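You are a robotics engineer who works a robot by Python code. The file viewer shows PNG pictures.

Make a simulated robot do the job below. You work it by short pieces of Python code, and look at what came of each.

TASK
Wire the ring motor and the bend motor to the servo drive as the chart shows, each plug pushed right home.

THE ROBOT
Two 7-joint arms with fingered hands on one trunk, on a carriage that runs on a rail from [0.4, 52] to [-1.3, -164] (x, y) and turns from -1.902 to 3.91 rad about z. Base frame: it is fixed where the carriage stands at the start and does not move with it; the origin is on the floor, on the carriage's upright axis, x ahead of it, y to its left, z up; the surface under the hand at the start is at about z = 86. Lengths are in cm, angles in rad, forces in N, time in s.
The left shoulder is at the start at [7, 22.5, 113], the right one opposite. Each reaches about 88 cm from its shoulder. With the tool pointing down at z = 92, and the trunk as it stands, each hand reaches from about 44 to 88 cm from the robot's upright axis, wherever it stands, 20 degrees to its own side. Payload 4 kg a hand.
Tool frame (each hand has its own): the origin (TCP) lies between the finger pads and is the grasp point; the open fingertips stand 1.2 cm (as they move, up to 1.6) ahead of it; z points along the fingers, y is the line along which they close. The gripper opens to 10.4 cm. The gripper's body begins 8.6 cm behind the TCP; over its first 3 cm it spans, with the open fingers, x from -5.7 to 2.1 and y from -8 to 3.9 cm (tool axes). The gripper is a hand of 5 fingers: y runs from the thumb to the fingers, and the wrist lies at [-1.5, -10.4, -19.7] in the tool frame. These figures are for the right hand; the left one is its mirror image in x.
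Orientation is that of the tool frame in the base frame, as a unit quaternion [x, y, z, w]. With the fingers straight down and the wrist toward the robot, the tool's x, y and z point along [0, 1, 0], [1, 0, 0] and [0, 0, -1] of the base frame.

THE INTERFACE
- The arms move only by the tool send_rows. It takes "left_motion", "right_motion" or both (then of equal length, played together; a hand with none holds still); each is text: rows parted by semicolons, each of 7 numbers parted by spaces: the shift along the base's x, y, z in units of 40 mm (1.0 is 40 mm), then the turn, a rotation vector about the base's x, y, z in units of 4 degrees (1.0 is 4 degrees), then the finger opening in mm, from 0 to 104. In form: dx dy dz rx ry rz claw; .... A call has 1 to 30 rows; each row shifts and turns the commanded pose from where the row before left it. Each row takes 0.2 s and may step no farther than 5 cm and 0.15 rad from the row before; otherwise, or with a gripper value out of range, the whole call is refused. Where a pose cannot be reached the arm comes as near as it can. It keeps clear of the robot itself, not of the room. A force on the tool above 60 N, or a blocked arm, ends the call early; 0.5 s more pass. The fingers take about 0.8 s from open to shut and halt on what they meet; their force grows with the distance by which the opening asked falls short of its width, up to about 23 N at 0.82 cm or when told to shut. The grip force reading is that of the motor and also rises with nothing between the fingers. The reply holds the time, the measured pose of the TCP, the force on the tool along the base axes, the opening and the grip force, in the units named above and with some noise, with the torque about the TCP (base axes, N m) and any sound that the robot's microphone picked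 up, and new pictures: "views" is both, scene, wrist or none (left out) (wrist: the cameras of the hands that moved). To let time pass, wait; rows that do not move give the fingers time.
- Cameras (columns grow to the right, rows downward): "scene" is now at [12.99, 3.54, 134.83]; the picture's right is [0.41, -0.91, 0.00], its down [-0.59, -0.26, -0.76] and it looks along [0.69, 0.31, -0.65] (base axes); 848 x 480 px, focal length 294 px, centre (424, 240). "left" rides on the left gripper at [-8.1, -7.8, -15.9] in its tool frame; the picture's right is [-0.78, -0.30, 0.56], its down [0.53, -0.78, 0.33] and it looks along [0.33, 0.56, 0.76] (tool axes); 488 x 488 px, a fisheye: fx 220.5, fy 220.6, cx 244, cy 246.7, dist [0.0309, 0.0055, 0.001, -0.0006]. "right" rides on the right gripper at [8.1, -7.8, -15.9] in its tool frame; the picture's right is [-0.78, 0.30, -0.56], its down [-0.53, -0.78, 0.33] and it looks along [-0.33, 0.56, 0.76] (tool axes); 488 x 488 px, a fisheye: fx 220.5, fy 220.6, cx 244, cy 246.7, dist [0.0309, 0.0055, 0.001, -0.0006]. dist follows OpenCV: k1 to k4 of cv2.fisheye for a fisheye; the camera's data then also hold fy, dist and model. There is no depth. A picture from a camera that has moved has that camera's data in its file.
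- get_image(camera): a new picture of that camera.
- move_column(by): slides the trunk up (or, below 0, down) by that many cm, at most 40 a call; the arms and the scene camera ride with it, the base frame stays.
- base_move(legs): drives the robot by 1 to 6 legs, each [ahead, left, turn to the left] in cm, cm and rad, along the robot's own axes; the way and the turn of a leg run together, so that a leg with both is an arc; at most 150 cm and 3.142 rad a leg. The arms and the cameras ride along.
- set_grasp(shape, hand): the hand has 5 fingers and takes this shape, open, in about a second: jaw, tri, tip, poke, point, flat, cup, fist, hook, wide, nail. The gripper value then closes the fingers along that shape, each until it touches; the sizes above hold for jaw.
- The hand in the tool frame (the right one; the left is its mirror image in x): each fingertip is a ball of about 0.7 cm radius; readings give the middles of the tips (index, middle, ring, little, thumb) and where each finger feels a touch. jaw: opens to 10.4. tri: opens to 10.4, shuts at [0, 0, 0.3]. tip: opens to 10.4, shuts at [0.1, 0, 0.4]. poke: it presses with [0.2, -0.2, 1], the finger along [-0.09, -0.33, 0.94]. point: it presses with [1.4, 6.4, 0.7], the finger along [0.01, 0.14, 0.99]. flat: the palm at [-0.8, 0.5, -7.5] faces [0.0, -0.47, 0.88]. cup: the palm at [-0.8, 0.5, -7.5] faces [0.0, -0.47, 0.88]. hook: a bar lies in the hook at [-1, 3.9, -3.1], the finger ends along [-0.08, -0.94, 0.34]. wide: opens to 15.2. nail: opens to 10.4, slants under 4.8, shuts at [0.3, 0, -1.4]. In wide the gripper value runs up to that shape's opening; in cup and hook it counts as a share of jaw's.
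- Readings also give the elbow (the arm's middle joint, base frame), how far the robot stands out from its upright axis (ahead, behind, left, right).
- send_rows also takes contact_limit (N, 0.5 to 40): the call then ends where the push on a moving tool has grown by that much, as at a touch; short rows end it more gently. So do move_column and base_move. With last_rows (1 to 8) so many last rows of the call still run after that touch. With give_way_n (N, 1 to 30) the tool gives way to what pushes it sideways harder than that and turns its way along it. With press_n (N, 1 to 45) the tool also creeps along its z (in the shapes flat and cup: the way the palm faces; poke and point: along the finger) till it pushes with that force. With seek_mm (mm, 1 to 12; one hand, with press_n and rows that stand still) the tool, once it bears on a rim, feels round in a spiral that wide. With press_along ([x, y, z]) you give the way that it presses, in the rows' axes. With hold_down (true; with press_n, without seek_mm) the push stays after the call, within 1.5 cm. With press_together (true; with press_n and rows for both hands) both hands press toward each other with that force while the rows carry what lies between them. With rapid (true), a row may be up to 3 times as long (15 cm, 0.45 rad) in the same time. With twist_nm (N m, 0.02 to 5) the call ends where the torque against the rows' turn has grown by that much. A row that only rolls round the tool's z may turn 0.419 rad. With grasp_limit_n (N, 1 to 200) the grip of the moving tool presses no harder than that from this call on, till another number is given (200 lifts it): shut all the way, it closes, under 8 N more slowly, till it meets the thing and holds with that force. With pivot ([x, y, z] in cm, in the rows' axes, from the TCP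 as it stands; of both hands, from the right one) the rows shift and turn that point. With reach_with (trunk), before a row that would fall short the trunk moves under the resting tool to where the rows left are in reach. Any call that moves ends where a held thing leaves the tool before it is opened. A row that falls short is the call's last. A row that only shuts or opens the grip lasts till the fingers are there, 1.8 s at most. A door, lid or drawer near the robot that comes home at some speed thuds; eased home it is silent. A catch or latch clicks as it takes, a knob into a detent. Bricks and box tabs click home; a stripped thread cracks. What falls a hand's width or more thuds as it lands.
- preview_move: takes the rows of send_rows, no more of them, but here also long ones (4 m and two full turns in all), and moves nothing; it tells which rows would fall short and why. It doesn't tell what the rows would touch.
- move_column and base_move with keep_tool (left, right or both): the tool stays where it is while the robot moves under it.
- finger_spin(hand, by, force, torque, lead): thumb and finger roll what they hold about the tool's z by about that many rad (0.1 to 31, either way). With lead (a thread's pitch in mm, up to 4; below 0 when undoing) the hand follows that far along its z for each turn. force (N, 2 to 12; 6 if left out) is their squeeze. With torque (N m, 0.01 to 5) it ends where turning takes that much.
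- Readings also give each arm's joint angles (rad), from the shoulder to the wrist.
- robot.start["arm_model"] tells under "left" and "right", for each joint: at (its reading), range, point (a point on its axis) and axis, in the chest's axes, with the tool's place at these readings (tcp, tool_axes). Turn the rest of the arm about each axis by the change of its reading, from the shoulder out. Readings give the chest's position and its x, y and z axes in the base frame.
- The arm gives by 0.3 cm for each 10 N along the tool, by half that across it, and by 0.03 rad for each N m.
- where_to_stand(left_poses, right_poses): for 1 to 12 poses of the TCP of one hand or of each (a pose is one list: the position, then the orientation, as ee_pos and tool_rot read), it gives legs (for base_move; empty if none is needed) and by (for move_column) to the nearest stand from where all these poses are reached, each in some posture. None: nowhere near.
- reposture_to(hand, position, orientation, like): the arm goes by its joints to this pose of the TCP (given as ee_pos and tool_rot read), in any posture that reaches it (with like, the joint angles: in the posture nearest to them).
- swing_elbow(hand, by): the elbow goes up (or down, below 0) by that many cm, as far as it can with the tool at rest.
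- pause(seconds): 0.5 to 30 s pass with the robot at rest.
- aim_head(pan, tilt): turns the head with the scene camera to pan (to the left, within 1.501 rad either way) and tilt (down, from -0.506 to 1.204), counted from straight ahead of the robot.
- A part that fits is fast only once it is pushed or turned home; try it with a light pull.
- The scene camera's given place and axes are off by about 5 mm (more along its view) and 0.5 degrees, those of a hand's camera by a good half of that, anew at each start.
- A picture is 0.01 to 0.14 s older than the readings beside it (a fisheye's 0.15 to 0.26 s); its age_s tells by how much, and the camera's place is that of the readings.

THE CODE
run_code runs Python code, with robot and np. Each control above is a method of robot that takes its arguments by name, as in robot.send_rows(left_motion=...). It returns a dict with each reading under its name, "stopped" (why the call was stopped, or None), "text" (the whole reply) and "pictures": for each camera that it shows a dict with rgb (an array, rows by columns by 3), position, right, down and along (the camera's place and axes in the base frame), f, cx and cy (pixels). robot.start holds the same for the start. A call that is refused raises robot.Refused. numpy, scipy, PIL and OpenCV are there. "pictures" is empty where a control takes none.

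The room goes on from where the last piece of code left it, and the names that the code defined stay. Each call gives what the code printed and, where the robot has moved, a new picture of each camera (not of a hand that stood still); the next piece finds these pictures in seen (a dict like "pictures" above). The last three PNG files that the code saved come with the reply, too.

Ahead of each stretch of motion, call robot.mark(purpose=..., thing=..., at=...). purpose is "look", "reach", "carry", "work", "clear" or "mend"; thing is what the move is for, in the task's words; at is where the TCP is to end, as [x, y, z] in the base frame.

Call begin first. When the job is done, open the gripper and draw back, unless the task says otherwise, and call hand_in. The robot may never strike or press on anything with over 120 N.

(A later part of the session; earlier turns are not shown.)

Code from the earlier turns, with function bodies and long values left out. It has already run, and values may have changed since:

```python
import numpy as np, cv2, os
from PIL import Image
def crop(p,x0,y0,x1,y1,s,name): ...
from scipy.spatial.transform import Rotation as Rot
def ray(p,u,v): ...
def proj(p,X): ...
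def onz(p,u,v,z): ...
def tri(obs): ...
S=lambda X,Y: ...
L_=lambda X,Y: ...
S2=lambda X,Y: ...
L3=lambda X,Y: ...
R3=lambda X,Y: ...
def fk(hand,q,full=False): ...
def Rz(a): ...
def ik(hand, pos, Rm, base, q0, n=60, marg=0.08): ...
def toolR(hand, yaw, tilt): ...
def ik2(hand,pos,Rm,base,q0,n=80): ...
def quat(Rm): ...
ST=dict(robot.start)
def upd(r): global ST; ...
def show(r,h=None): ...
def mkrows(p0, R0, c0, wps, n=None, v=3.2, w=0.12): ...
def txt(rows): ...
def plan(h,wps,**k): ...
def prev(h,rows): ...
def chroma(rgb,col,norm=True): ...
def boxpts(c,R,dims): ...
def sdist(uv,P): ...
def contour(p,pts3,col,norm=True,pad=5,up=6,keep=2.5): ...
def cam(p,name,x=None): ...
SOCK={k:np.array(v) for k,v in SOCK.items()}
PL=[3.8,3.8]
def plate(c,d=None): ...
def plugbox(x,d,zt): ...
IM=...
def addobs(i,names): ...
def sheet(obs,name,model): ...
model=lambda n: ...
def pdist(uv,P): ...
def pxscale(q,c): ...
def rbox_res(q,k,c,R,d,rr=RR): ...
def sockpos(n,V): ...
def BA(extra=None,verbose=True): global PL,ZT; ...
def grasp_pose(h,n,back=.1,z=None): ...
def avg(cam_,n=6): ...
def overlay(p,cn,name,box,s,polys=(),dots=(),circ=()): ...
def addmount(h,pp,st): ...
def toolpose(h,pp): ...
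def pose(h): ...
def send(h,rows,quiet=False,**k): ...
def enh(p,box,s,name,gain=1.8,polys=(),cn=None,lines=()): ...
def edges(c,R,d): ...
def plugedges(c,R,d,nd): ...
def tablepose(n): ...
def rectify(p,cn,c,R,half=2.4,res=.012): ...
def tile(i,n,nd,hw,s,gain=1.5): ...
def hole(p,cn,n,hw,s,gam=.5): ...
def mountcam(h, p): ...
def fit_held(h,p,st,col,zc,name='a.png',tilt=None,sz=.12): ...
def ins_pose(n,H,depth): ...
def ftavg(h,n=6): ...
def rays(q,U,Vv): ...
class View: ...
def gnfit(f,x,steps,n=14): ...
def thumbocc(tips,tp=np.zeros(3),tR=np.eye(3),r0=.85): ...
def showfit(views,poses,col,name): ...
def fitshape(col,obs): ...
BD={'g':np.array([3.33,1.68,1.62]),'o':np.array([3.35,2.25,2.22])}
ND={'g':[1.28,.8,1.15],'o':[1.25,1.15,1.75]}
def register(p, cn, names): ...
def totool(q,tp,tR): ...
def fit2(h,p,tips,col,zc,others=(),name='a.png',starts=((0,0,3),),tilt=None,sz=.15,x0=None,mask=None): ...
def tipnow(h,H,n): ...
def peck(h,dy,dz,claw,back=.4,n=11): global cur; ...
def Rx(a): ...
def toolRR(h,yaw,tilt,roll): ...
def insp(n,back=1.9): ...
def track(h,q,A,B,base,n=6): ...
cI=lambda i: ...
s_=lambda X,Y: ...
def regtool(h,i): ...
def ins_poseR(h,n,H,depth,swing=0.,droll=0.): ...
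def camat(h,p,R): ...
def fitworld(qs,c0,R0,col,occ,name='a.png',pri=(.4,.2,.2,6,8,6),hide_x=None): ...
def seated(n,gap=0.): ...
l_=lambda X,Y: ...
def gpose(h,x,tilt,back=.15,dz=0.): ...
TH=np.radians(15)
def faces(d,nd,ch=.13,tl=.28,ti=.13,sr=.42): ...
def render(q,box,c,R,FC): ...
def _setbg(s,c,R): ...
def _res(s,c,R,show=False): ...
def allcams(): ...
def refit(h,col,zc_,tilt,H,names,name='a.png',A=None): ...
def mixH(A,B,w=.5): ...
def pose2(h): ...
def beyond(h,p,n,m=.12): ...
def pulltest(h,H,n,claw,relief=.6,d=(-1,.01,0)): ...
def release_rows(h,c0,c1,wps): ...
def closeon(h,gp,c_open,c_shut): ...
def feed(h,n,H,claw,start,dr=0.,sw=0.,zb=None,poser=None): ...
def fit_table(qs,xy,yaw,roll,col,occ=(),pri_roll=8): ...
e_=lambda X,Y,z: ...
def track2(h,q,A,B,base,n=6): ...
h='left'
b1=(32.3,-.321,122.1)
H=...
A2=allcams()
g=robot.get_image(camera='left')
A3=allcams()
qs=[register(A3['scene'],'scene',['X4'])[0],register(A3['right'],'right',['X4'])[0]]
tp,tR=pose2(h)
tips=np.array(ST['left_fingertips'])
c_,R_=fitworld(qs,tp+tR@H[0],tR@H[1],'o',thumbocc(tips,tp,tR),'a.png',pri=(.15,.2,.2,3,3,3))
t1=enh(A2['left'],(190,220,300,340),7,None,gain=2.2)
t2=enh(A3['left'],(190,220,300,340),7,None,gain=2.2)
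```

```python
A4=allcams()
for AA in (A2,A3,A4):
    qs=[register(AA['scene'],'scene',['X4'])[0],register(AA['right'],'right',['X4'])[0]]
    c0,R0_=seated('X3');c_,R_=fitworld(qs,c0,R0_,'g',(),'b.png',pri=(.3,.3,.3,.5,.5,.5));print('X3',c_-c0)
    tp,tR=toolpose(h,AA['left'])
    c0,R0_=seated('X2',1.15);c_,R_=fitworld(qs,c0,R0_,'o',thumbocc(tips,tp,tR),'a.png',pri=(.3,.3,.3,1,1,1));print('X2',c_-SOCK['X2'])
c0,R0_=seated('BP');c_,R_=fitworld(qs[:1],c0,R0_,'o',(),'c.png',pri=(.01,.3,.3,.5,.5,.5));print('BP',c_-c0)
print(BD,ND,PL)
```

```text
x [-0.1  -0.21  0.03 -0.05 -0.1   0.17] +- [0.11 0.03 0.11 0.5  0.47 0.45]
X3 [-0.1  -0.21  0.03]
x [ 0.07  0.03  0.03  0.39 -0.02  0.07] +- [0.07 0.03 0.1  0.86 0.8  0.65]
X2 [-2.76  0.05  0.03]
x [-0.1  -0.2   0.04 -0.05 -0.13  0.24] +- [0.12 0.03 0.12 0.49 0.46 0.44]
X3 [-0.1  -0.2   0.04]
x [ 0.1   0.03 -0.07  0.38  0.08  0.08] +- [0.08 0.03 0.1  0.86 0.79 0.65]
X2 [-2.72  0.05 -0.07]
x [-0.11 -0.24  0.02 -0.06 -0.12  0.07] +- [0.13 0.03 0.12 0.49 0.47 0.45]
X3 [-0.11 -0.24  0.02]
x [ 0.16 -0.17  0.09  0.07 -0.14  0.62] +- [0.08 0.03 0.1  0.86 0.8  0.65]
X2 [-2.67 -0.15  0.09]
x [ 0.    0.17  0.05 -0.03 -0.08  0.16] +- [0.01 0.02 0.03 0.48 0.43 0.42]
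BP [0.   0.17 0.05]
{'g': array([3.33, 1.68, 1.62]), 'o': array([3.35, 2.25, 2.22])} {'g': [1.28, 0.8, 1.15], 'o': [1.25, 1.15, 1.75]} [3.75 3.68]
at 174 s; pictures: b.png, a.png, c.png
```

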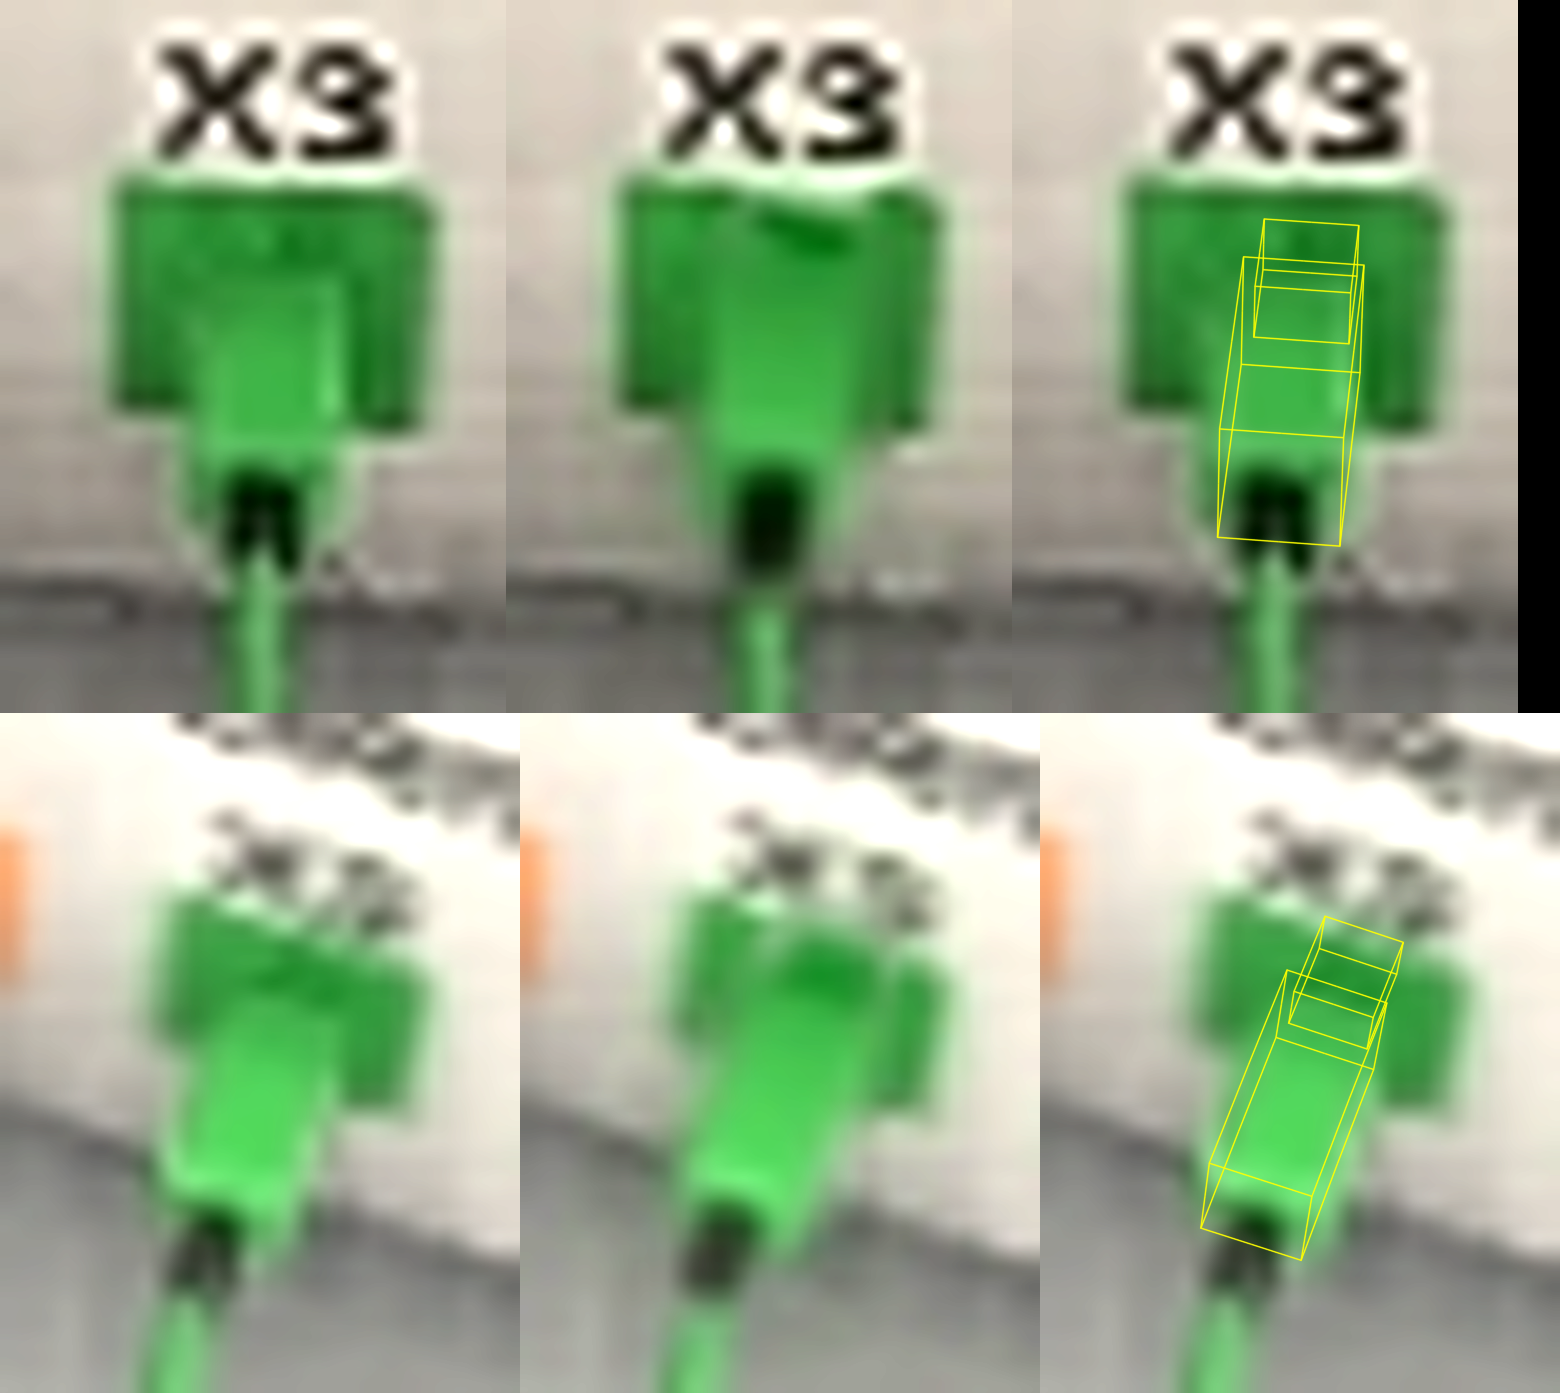

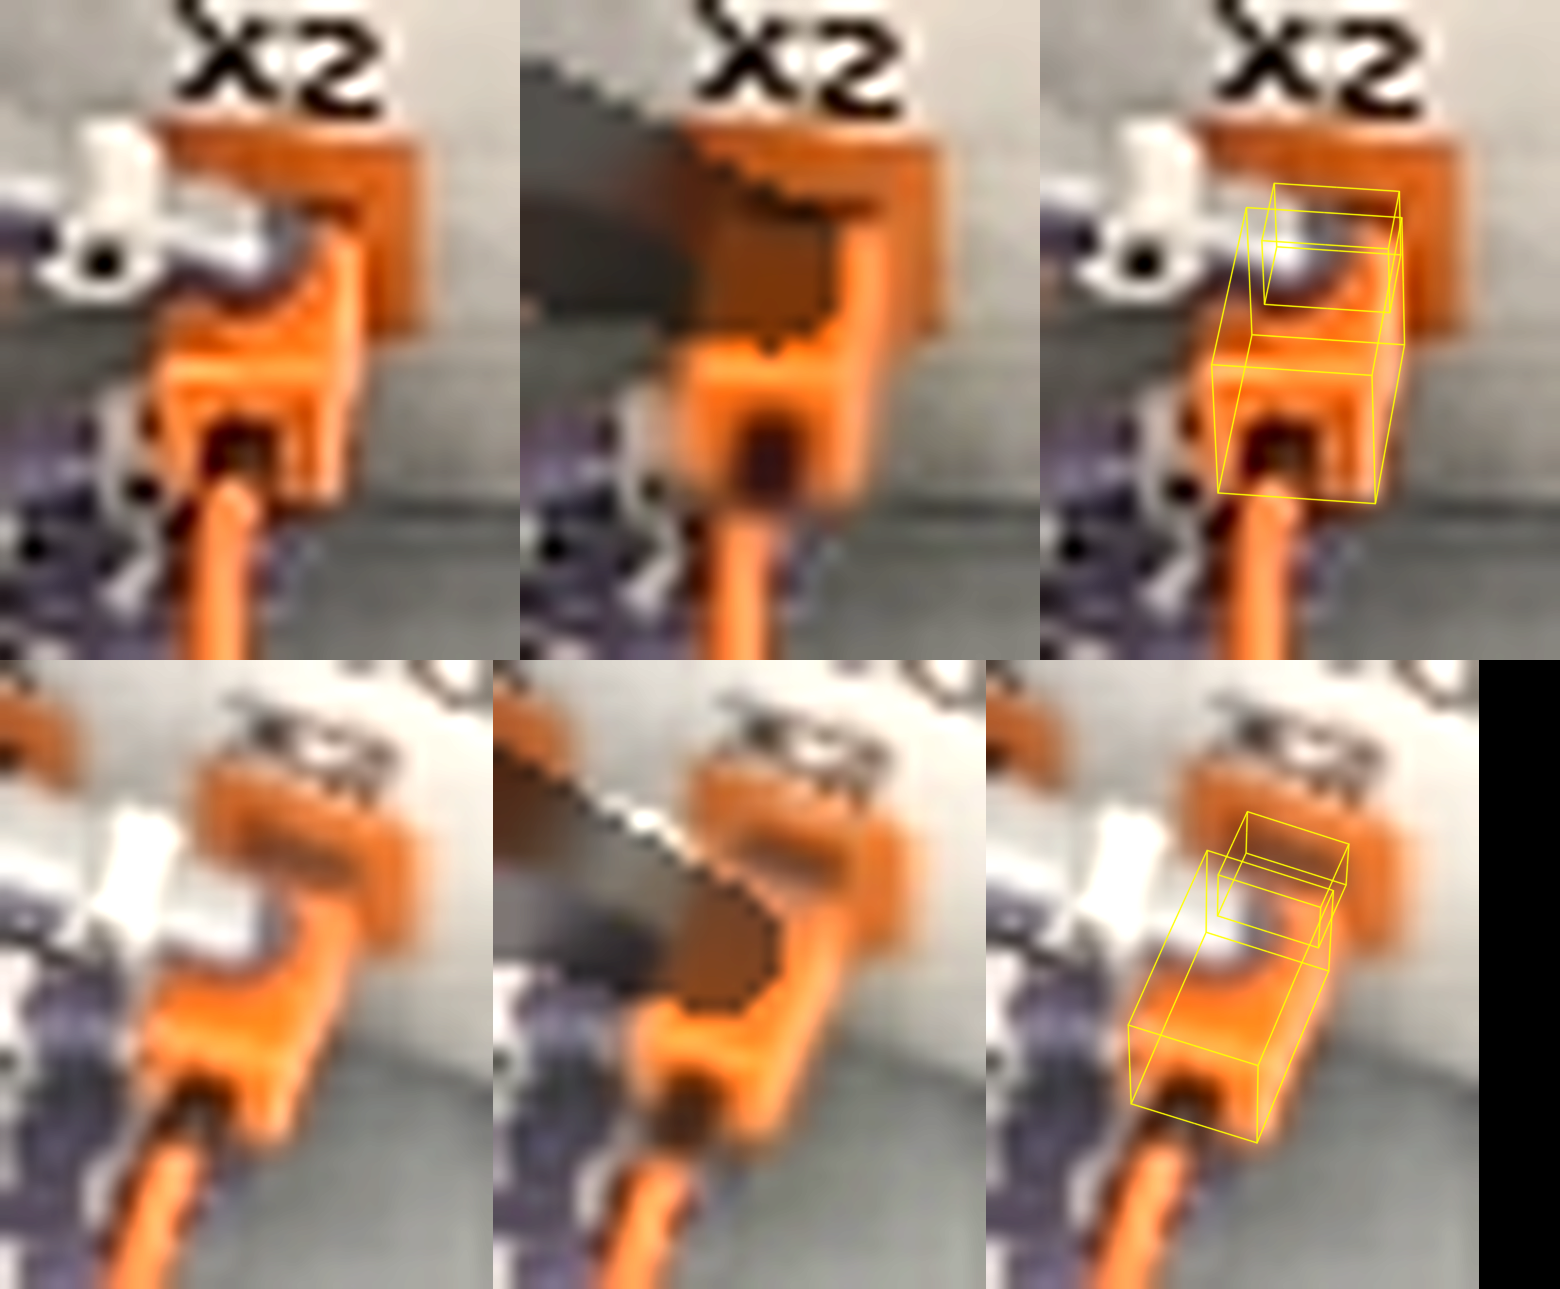

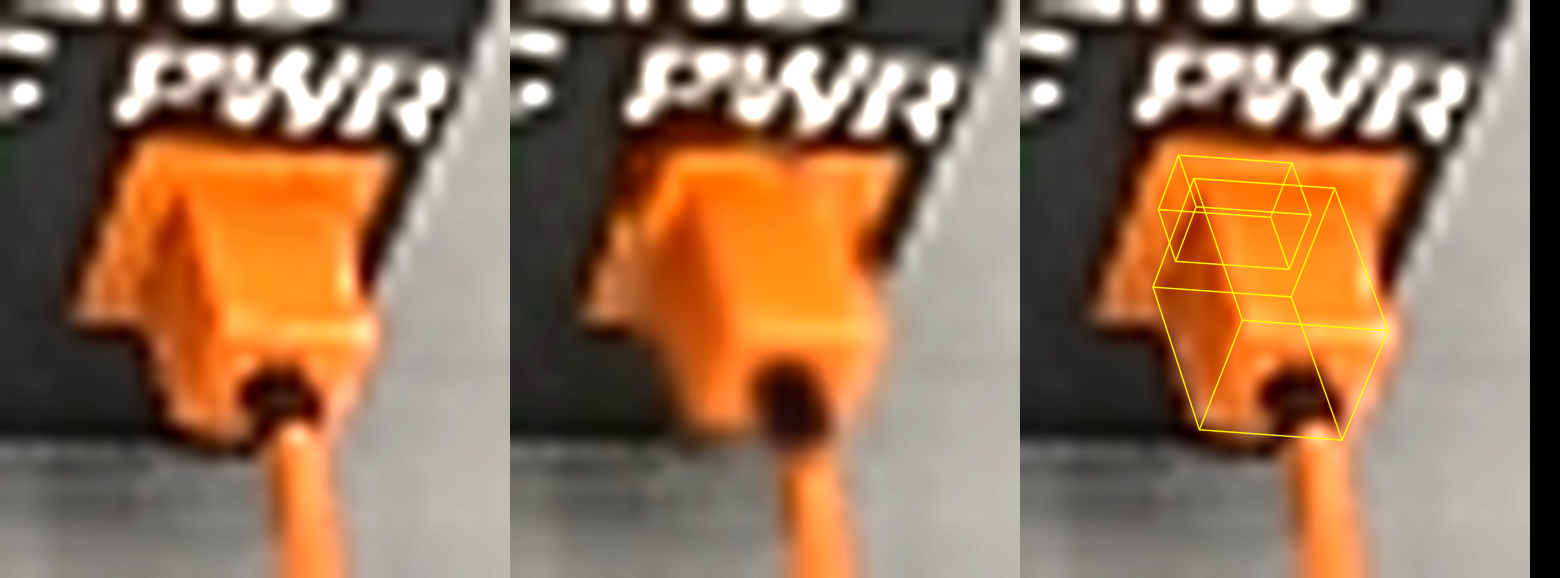

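```python
r=send(h,[[0,.015/4,-.02/4,0,0,0,9]]*2+[[0,0,0,0,0,0,9]]*4,press_n=13,press_along=[1,-.01,0]);print(tipnow(h,H,'X2'))
```

```text
t 175.6 stopped: None | base [0.39, 32.06, -0.321] chest [0.2, 32.44, 122.0]
left pos [74.1, 41.77, 91.26] rot [-0.072, 0.731, -0.672, 0.095] F [-8.1, 1.4, -0.7] T [-0.07, 0.05, 0.01] w 1.93 g 23.1
   q [0.677, 0.824, -0.562, 1.15, 1.702, -1.11, 1.957] elb [37.54, 69.06, 104.65] tips [[-0.49, 1.81, 0.45], [1.16, 1.86, 0.43], [2.66, 1.21, 0.05], [4.24, 1.47, -1.15], [0.06, -1.53, 0.15]]
   extra {'left_mean force': [-8.22, 1.3, -1.79], 'left_touch': [[-0.53, 1.35, 0.41], [1.2, 1.38, 0.46], [2.69, 0.75, -0.12], None, [0.04, -0.95, 0.3]], 'right_mean force': [0.25, -0.23, -0.12], "left joints allow a turn about the tool's z of": [1.222, -0.698]}
   fine [74.1  41.76 91.14]
(array([ 0.58, -0.16, -0.04]), array([-89.24,  -0.01,  -0.66]))
at 176 s; pictures: scene, left
```

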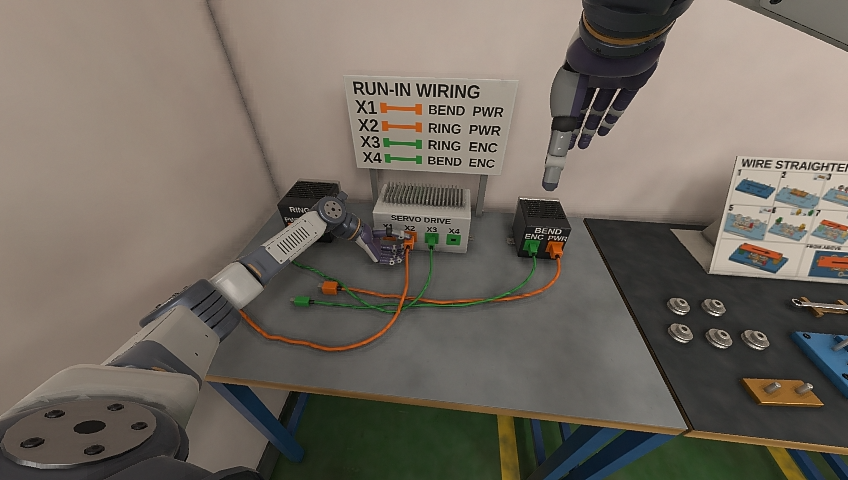

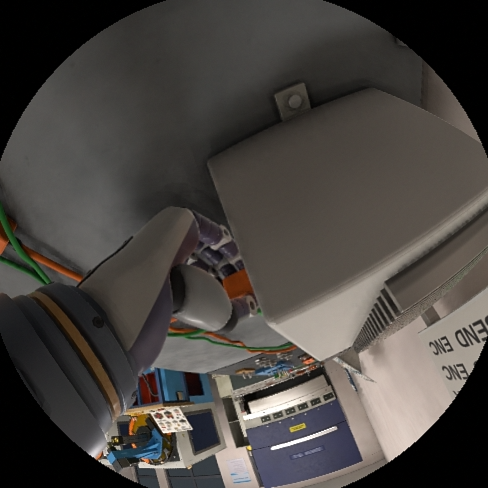

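```python
r=send(h,[[0,.03/4,-.05/4,0,0,0,9]]*2+[[0,0,0,0,0,0,9]]*6,press_n=21,press_along=[1,-.01,0]);t_=tipnow(h,H,'X2');print(t_,r.get('heard'))
if r.get('heard') and 'snap' in r['heard']:
    ok=pulltest(h,H,'X2',9,.7);print('held',ok)
```

```text
t 177.4 stopped: None | base [0.39, 32.07, -0.321] chest [-0.05, 32.46, 121.96]
left pos [74.61, 41.84, 91.29] rot [-0.071, 0.731, -0.672, 0.091] F [-16.6, 2.9, -0.3] T [-0.06, 0.1, -0.04] w 1.9 g 23.2
   q [0.705, 0.803, -0.565, 1.101, 1.7, -1.131, 1.932] elb [37.54, 68.46, 104.68] tips [[-0.61, 1.8, 0.41], [1.17, 1.82, 0.43], [2.8, 1.23, 0.03], [4.24, 1.47, -1.15], [0.29, -1.55, 0.19]]
   extra {'left_mean force': [-15.92, 2.64, 0.64], 'left_touch': [[-0.61, 1.42, 0.48], [1.16, 1.43, 0.43], [2.73, 0.79, -0.07], None, [0.36, -1.03, 0.14]], 'right_mean force': [-0.02, -0.08, 0.09], "left joints allow a turn about the tool's z of": [1.222, -0.698]}
   fine [74.56 41.87 91.05]
(array([ 1.04, -0.07, -0.13]), array([-89.21,   0.07,  -1.02])) None
at 177 s; pictures: scene, left
```

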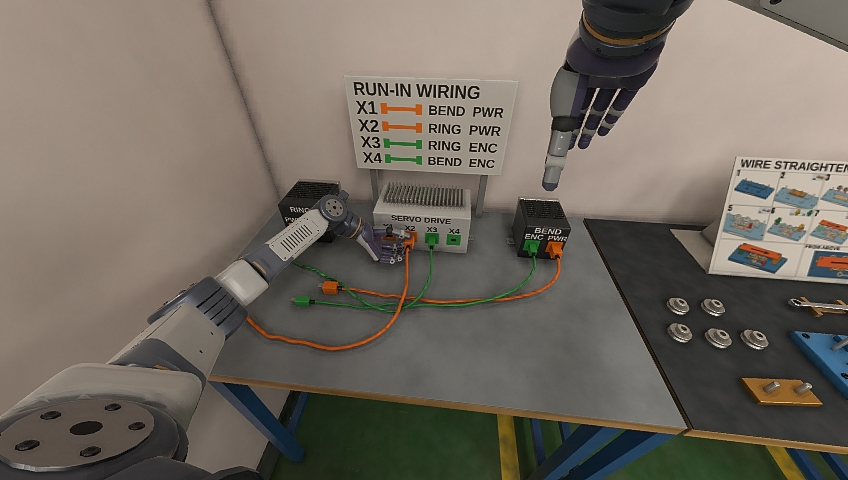

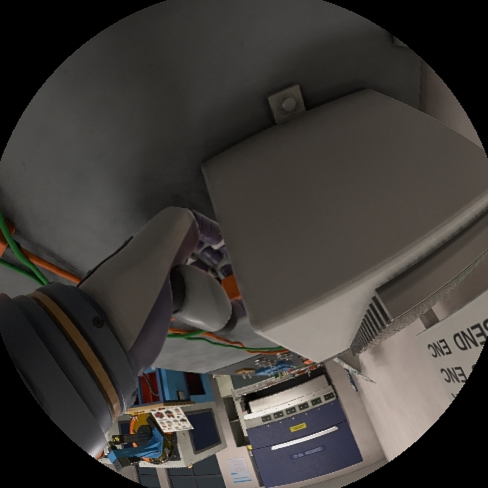

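```python
r=send(h,[[0,.04/4,0,0,0,0,9]]*2+[[0,0,0,0,0,0,9]]*5,press_n=23,press_along=[1,-.01,0]);t_=tipnow(h,H,'X2');print(t_,r.get('heard'))
if r.get('heard') and 'snap' in r['heard']:
    ok=pulltest(h,H,'X2',9,.7);print('held',ok)
```

```text
t 179.2 stopped: None | base [0.39, 32.07, -0.321] chest [-0.14, 32.31, 122.07]
left pos [75.16, 41.85, 91.17] rot [-0.07, 0.732, -0.672, 0.09] F [-21.3, 1.4, 0.4] T [-0.06, 0.17, -0.06] w 1.91 g 23.1
   q [0.728, 0.789, -0.569, 1.061, 1.7, -1.147, 1.911] elb [38.25, 68.06, 104.73] tips [[-0.61, 1.8, 0.41], [1.17, 1.82, 0.43], [2.8, 1.26, -0.07], [4.24, 1.47, -1.15], [0.29, -1.55, 0.19]]
   extra {'left_mean force': [-18.2, 1.14, 0.39], 'left_touch': [[-0.62, 1.49, 0.39], [1.2, 1.37, 0.44], [2.42, 0.96, 0.15], None, [0.31, -1.0, 0.21]], 'right_mean force': [-0.06, -0.05, 0.08], "left joints allow a turn about the tool's z of": [2.443, -0.524], 'heard': 'snap'}
   fine [75.02 41.84 91.34]
(array([ 1.49, -0.11,  0.15]), array([-89.29,   0.2 ,  -1.18])) snap
pull F [5.9, -1.5, 0.1] tip [ 1.29 -0.05  0.09] None None
held True
at 181 s; pictures: scene, right, left
```

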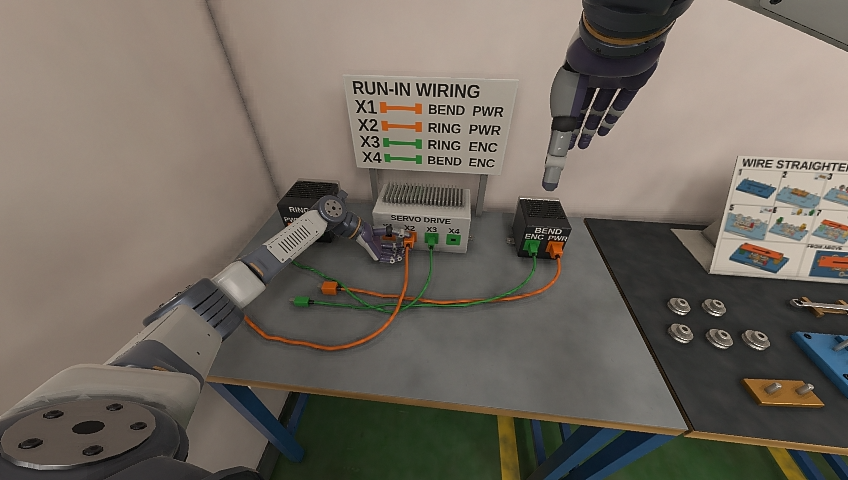

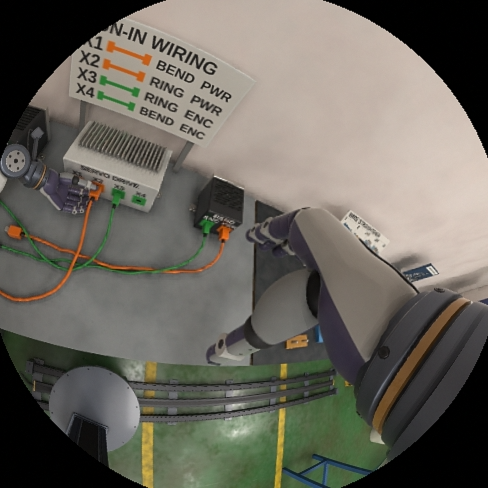

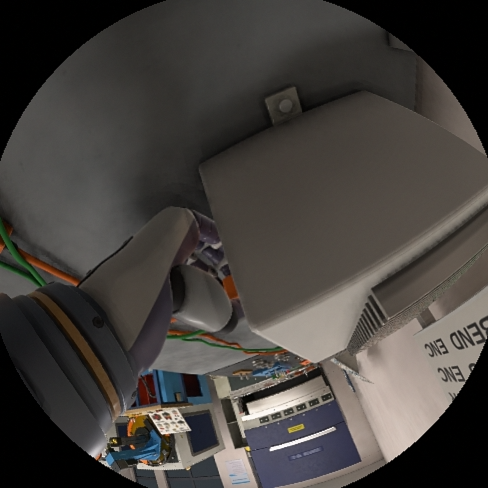

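```python
for yw,rl,pp in [(.3,25,[62,50,100.]),(.6,25,[60,50,101.]),(.9,20,[58,50,102.]),(.6,10,[58,50,103.])]:
    wps=[(np.array([69.5,47.5,96.]),toolRR(h,.1,TH,np.radians(52)),40),(np.array(pp),toolRR(h,yw,TH,np.radians(rl)),42)]
    rows=release_rows(h,22,30,wps);prev(h,rows)
    Rt=wps[-1][1];cp=camat(h,wps[-1][0],Rt)
    q_=dict(A4['left']);q_['position']=cp;q_['right']=Rt@[-.78,-.30,.56];q_['down']=Rt@[.53,-.78,.33];q_['along']=Rt@[.33,.56,.76]
    print(yw,cp,proj(q_,[[59.4,58.9,87],[55,64.2,87],[52,77,87],[70.7,80,87]]).round().tolist())
    q=np.array(ST['left_joint angles']);a_=pose(h)
    for w_ in wps:
        q,em,P,mm,ey,ez=track2(h,q,a_,w_[:2],b1);a_=w_[:2]
    print('  ',q,round(em,3),round(mm,2),P[3],P[5])
```

```text
14 rows: every row is in reach
left fingertips at the last pose, as now bent (base frame): [[61.9, 51.7, 99.0], [60.3, 51.0, 98.6], [58.8, 49.9, 98.8], [57.1, 50.0, 99.4], [62.1, 48.7, 100.4]]
0.3 [ 65.45  51.39 119.12] [[237.0, 221.0], [206.0, 194.0], [186.0, 135.0], [284.0, 101.0]]
   [ 1.26  1.1  -1.22  1.84  1.22 -1.76  2.97] 0.071 0.03 [ 39.46  73.77 118.49] [ 56.2   46.57 121.33]
15 rows: left hand would fall short: row 13, 14, 15 (row 13: joint 6, 7 at its end (1 is at the shoulder); short by 1.5 cm and 0.087 rad; another posture of the arm reaches the last pose; with reach_with the robot looks for a place from which the rows are in reach)
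left fingertips at the last pose, as now bent (base frame): [[59.4, 51.7, 100.0], [58.0, 50.6, 99.6], [57.0, 49.1, 99.8], [55.3, 48.6, 100.4], [60.5, 48.9, 101.4]]
0.6 [ 62.89  52.35 120.12] [[268.0, 219.0], [245.0, 184.0], [241.0, 119.0], [345.0, 117.0]]
   [ 0.96  1.06 -0.85  1.8   1.16 -1.74  2.97] 0.409 0.03 [ 39.92  72.01 114.06] [ 54.88  44.91 122.4 ]
17 rows: left hand would fall short: row 13, 14, 15, 16, 17 (row 13: joint 6, 7 at its end (1 is at the shoulder); short by 1.7 cm and 0.122 rad; another posture of the arm reaches the last pose; with reach_with the robot looks for a place from which the rows are in reach)
left fingertips at the last pose, as now bent (base frame): [[56.8, 51.6, 101.1], [55.8, 50.2, 100.7], [55.3, 48.4, 100.9], [53.8, 47.4, 101.5], [58.8, 49.1, 102.3]]
0.9 [ 61.37  52.06 121.07] [[300.0, 238.0], [289.0, 198.0], [301.0, 135.0], [400.0, 162.0]]
   [ 0.92  1.04 -0.8   1.77  1.16 -1.7   2.97] 0.827 0.03 [ 41.43  71.01 117.15] [ 54.4   42.39 123.51]
16 rows: left hand would fall short: row 13, 14, 15, 16 (row 13: joint 6, 7 at its end (1 is at the shoulder); short by 1.7 cm and 0.105 rad; another posture of the arm reaches the last pose; with reach_with the robot looks for a place from which the rows are in reach)
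left fingertips at the last pose, as now bent (base frame): [[57.2, 51.9, 102.4], [55.9, 50.9, 102.0], [54.8, 49.3, 102.1], [53.2, 48.7, 102.8], [58.5, 48.8, 103.0]]
0.6 [ 63.69  48.26 121.54] [[293.0, 248.0], [272.0, 217.0], [268.0, 160.0], [361.0, 155.0]]
   [ 1.06  1.06 -0.97  1.75  1.2  -1.69  2.89] 0.482 0.03 [ 42.54  69.58 126.13] [ 56.2   40.71 123.36]
at 181 s; pictures: scene
```

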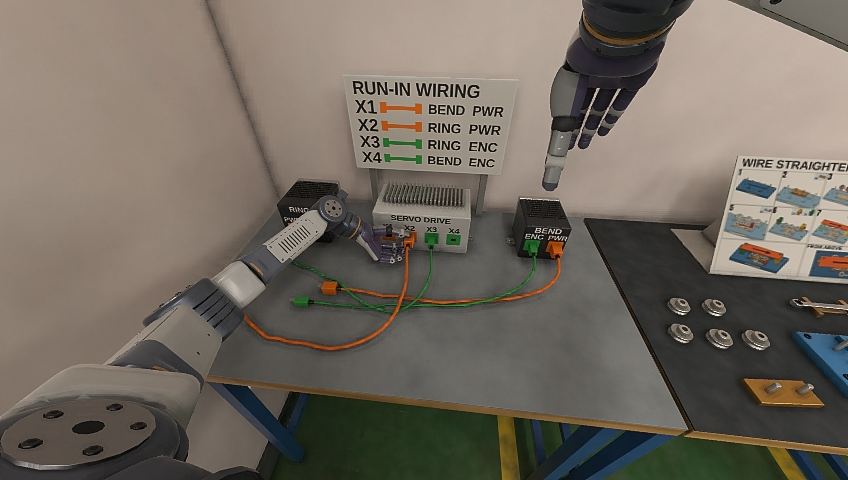

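```python
wps=[(np.array([69.5,47.5,96.]),toolRR(h,.1,TH,np.radians(52)),40),(np.array([62,52,101.]),toolRR(h,.25,TH,np.radians(25)),42)]
rows=release_rows(h,22,30,wps);prev(h,rows)
robot.mark(purpose='clear',thing='orange plug in X2',at=[62,52,101.])
r=send(h,rows)
A=allcams()
enh(A['scene'],(150,120,650,420),3,'a.png',gain=1.4)
enh(A['left'],(100,40,400,300),5,'b.png',gain=1.7)
```

```text
14 rows: every row is in reach
left fingertips at the last pose, as now bent (base frame): [[62.0, 53.7, 100.0], [60.3, 53.1, 99.5], [58.8, 52.0, 99.8], [57.1, 52.2, 100.4], [62.0, 50.7, 101.4]]
t 184.6 stopped: None | base [0.39, 32.06, -0.321] chest [0.39, 32.35, 122.27]
left pos [61.63, 51.96, 101.1] rot [-0.151, 0.957, -0.196, 0.15] F [-0.1, 0.5, 0.2] T [0.0, 0.0, 0.02] w 4.12 g 0.1
   q [1.023, 1.08, -0.871, 1.894, 1.11, -1.983, 2.889] elb [38.13, 74.15, 113.89] tips [[-0.64, 2.69, 0.42], [1.11, 2.8, 0.34], [2.87, 2.81, -0.03], [4.3, 3.01, -1.25], [0.0, -2.9, 0.37]]
   extra {"left joints allow a turn about the tool's z of": [2.443, -0.175]}
   fine [ 61.6   51.96 101.08]
at 185 s; pictures: scene, left, a.png, b.png
```

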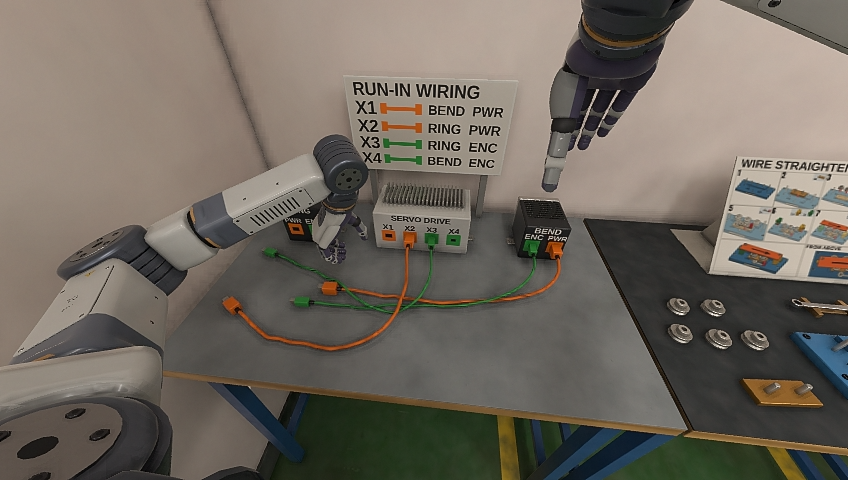

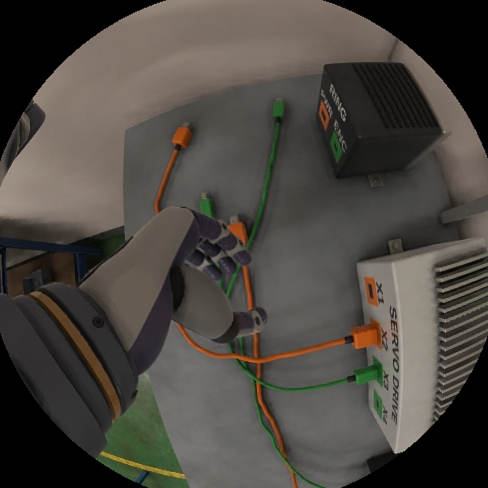

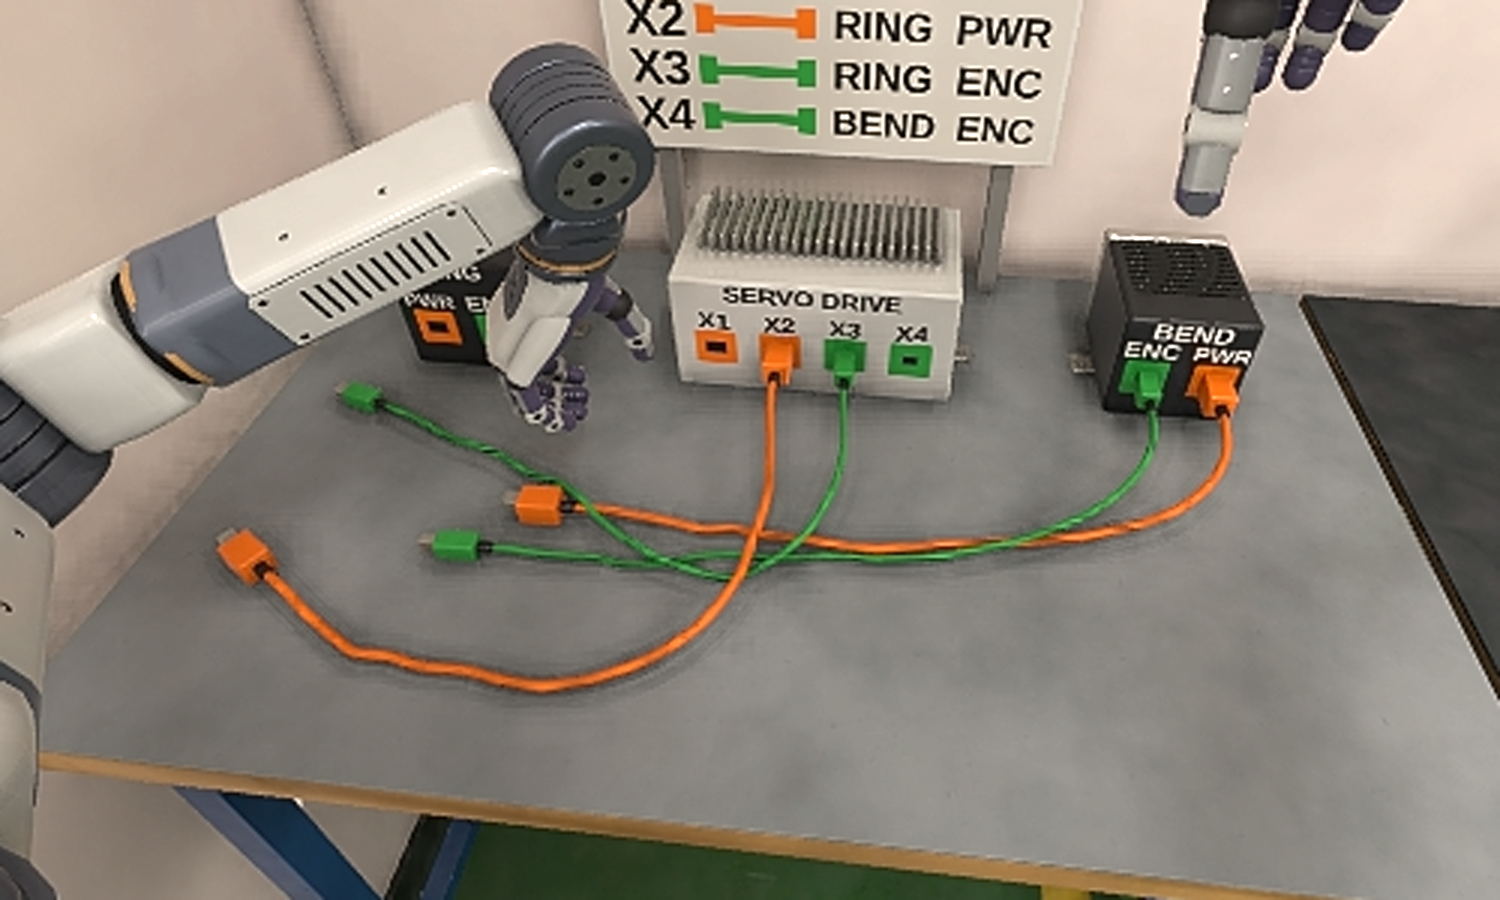

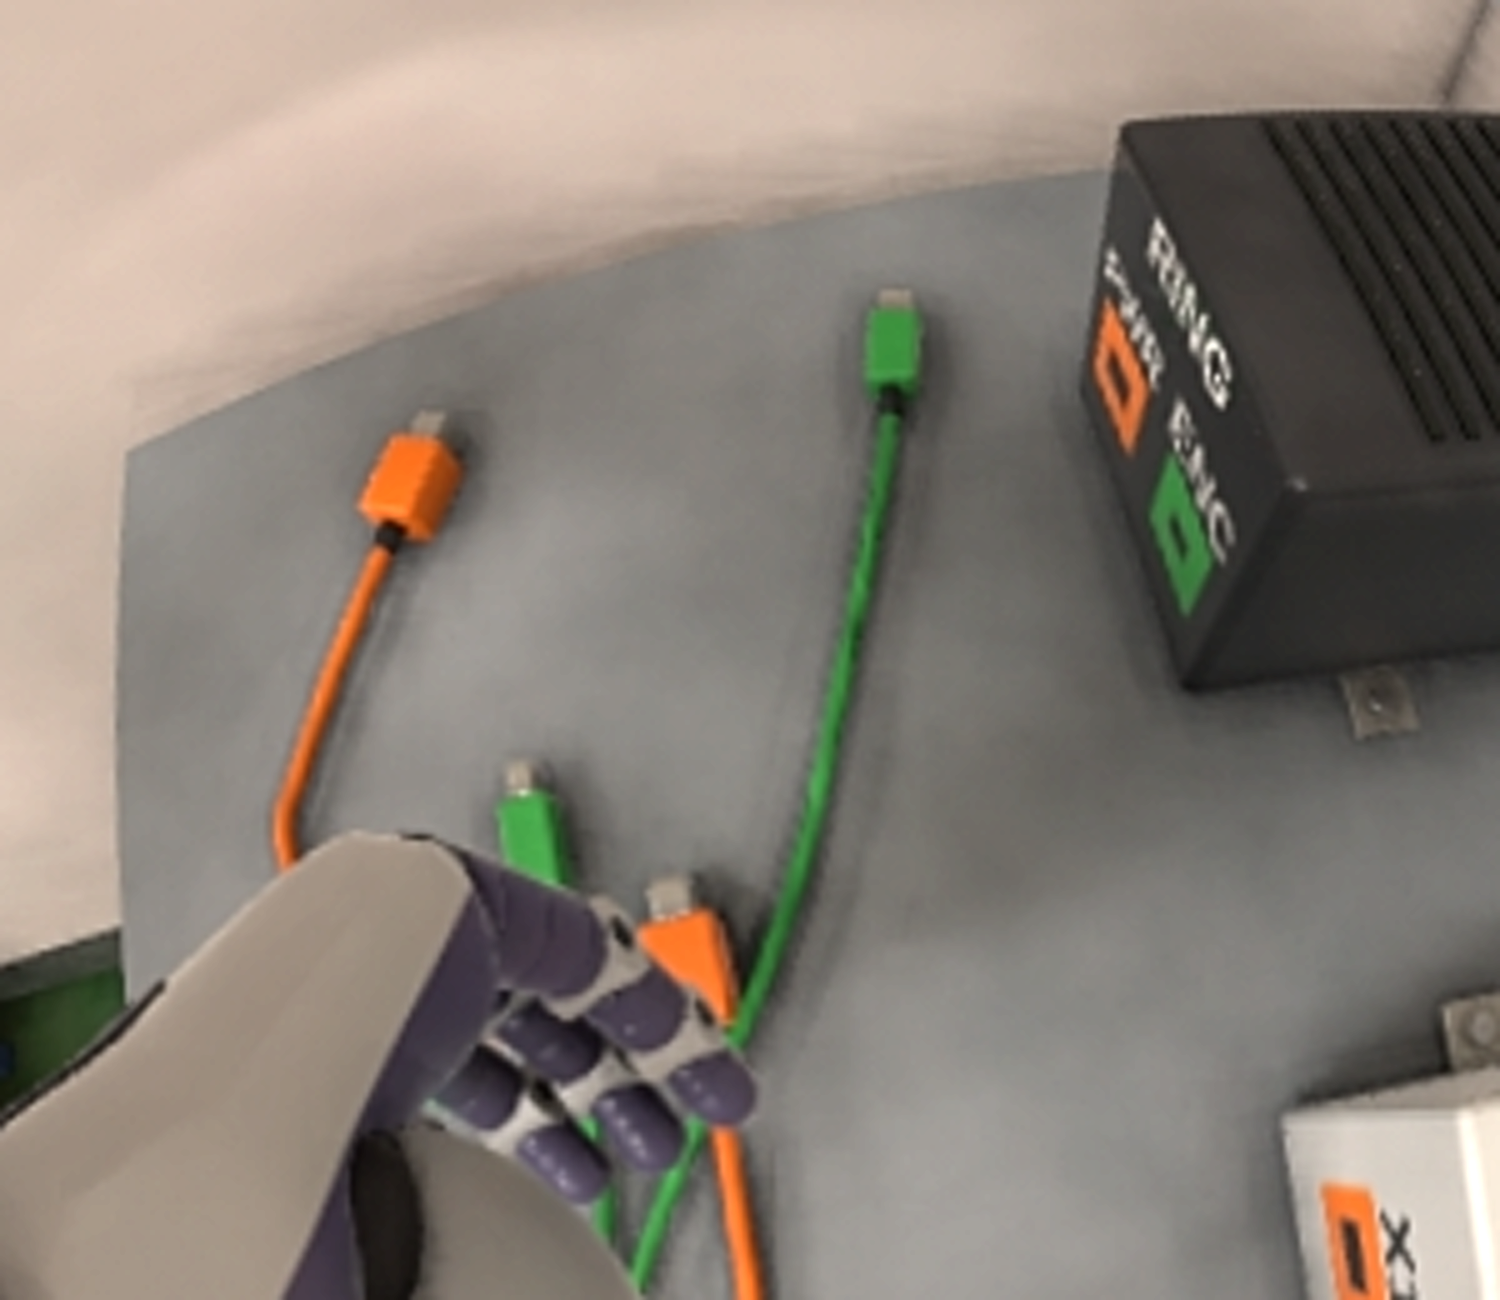

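```python
IM['l14']=('left',A['left']);IM['s14']=('scene',A['scene']);IM['r14']=('right',A['right'])
addobs('l14','X1 X4 RE RP');addobs('s14','X1 X4 RP');addobs('r14','X1 X4')
S0={k:v.copy() for k,v in SOCK.items()};BA(verbose=False);print({k:np.round(SOCK[k],2).tolist() for k in SOCK})
qs=[cI('l14'),cI('s14')]
g=onz(qs[0],279,109.5,87.2);o=onz(qs[0],182,136.5,87.5);print(g,o)
for nm,col,xy_,yw,fn in (('g1L','g',g[:2],1.27,'a.png'),('o2L','o',o[:2],.95,'b.png')):
    out=[]
    for roll in (0,90):
        F_,vs,xy,rl=fit_table(qs,xy_,yw,roll,col);showfit(vs,[F_]*2,col,'t.png');out.append(np.array(Image.open('t.png')))
    Image.fromarray(np.vstack(out)).resize((1170,int(sum(o_.shape[0] for o_ in out)*.75))).save(fn)
import os;os.remove('t.png')
```

```text
it 2 cost 1447.003064256673 8502
{'X1': [76.63, 47.31, 90.84], 'X2': [76.58, 41.29, 90.84], 'X3': [76.53, 35.27, 90.84], 'X4': [76.48, 29.24, 90.84], 'BE': [76.28, 8.2, 90.84], 'BP': [76.22, 2.17, 90.84], 'RE': [76.81, 68.38, 90.88], 'RP': [76.83, 74.4, 90.88]}
[70.76 80.2  87.2 ] [52.14 79.92 87.5 ]
c [70.73 80.2  86.78] yaw 1.284 pitch -0.4 roll -1.4 +- [0.04 1.14 2.79] cost 39.1 16.0
c [70.68 80.13 86.81] yaw 1.29 pitch 0.5 roll 88.0 +- [0.04 1.04 2.56] cost 38.2 15.7
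c [52.02 79.9  87.08] yaw 1.068 pitch -0.1 roll 2.8 +- [0.02 0.58 1.12] cost 107.0 29.3
c [52.03 79.89 87.14] yaw 1.064 pitch -1.7 roll 92.3 +- [0.02 0.58 1.11] cost 112.3 30.8
at 185 s; pictures: a.png, b.png
```

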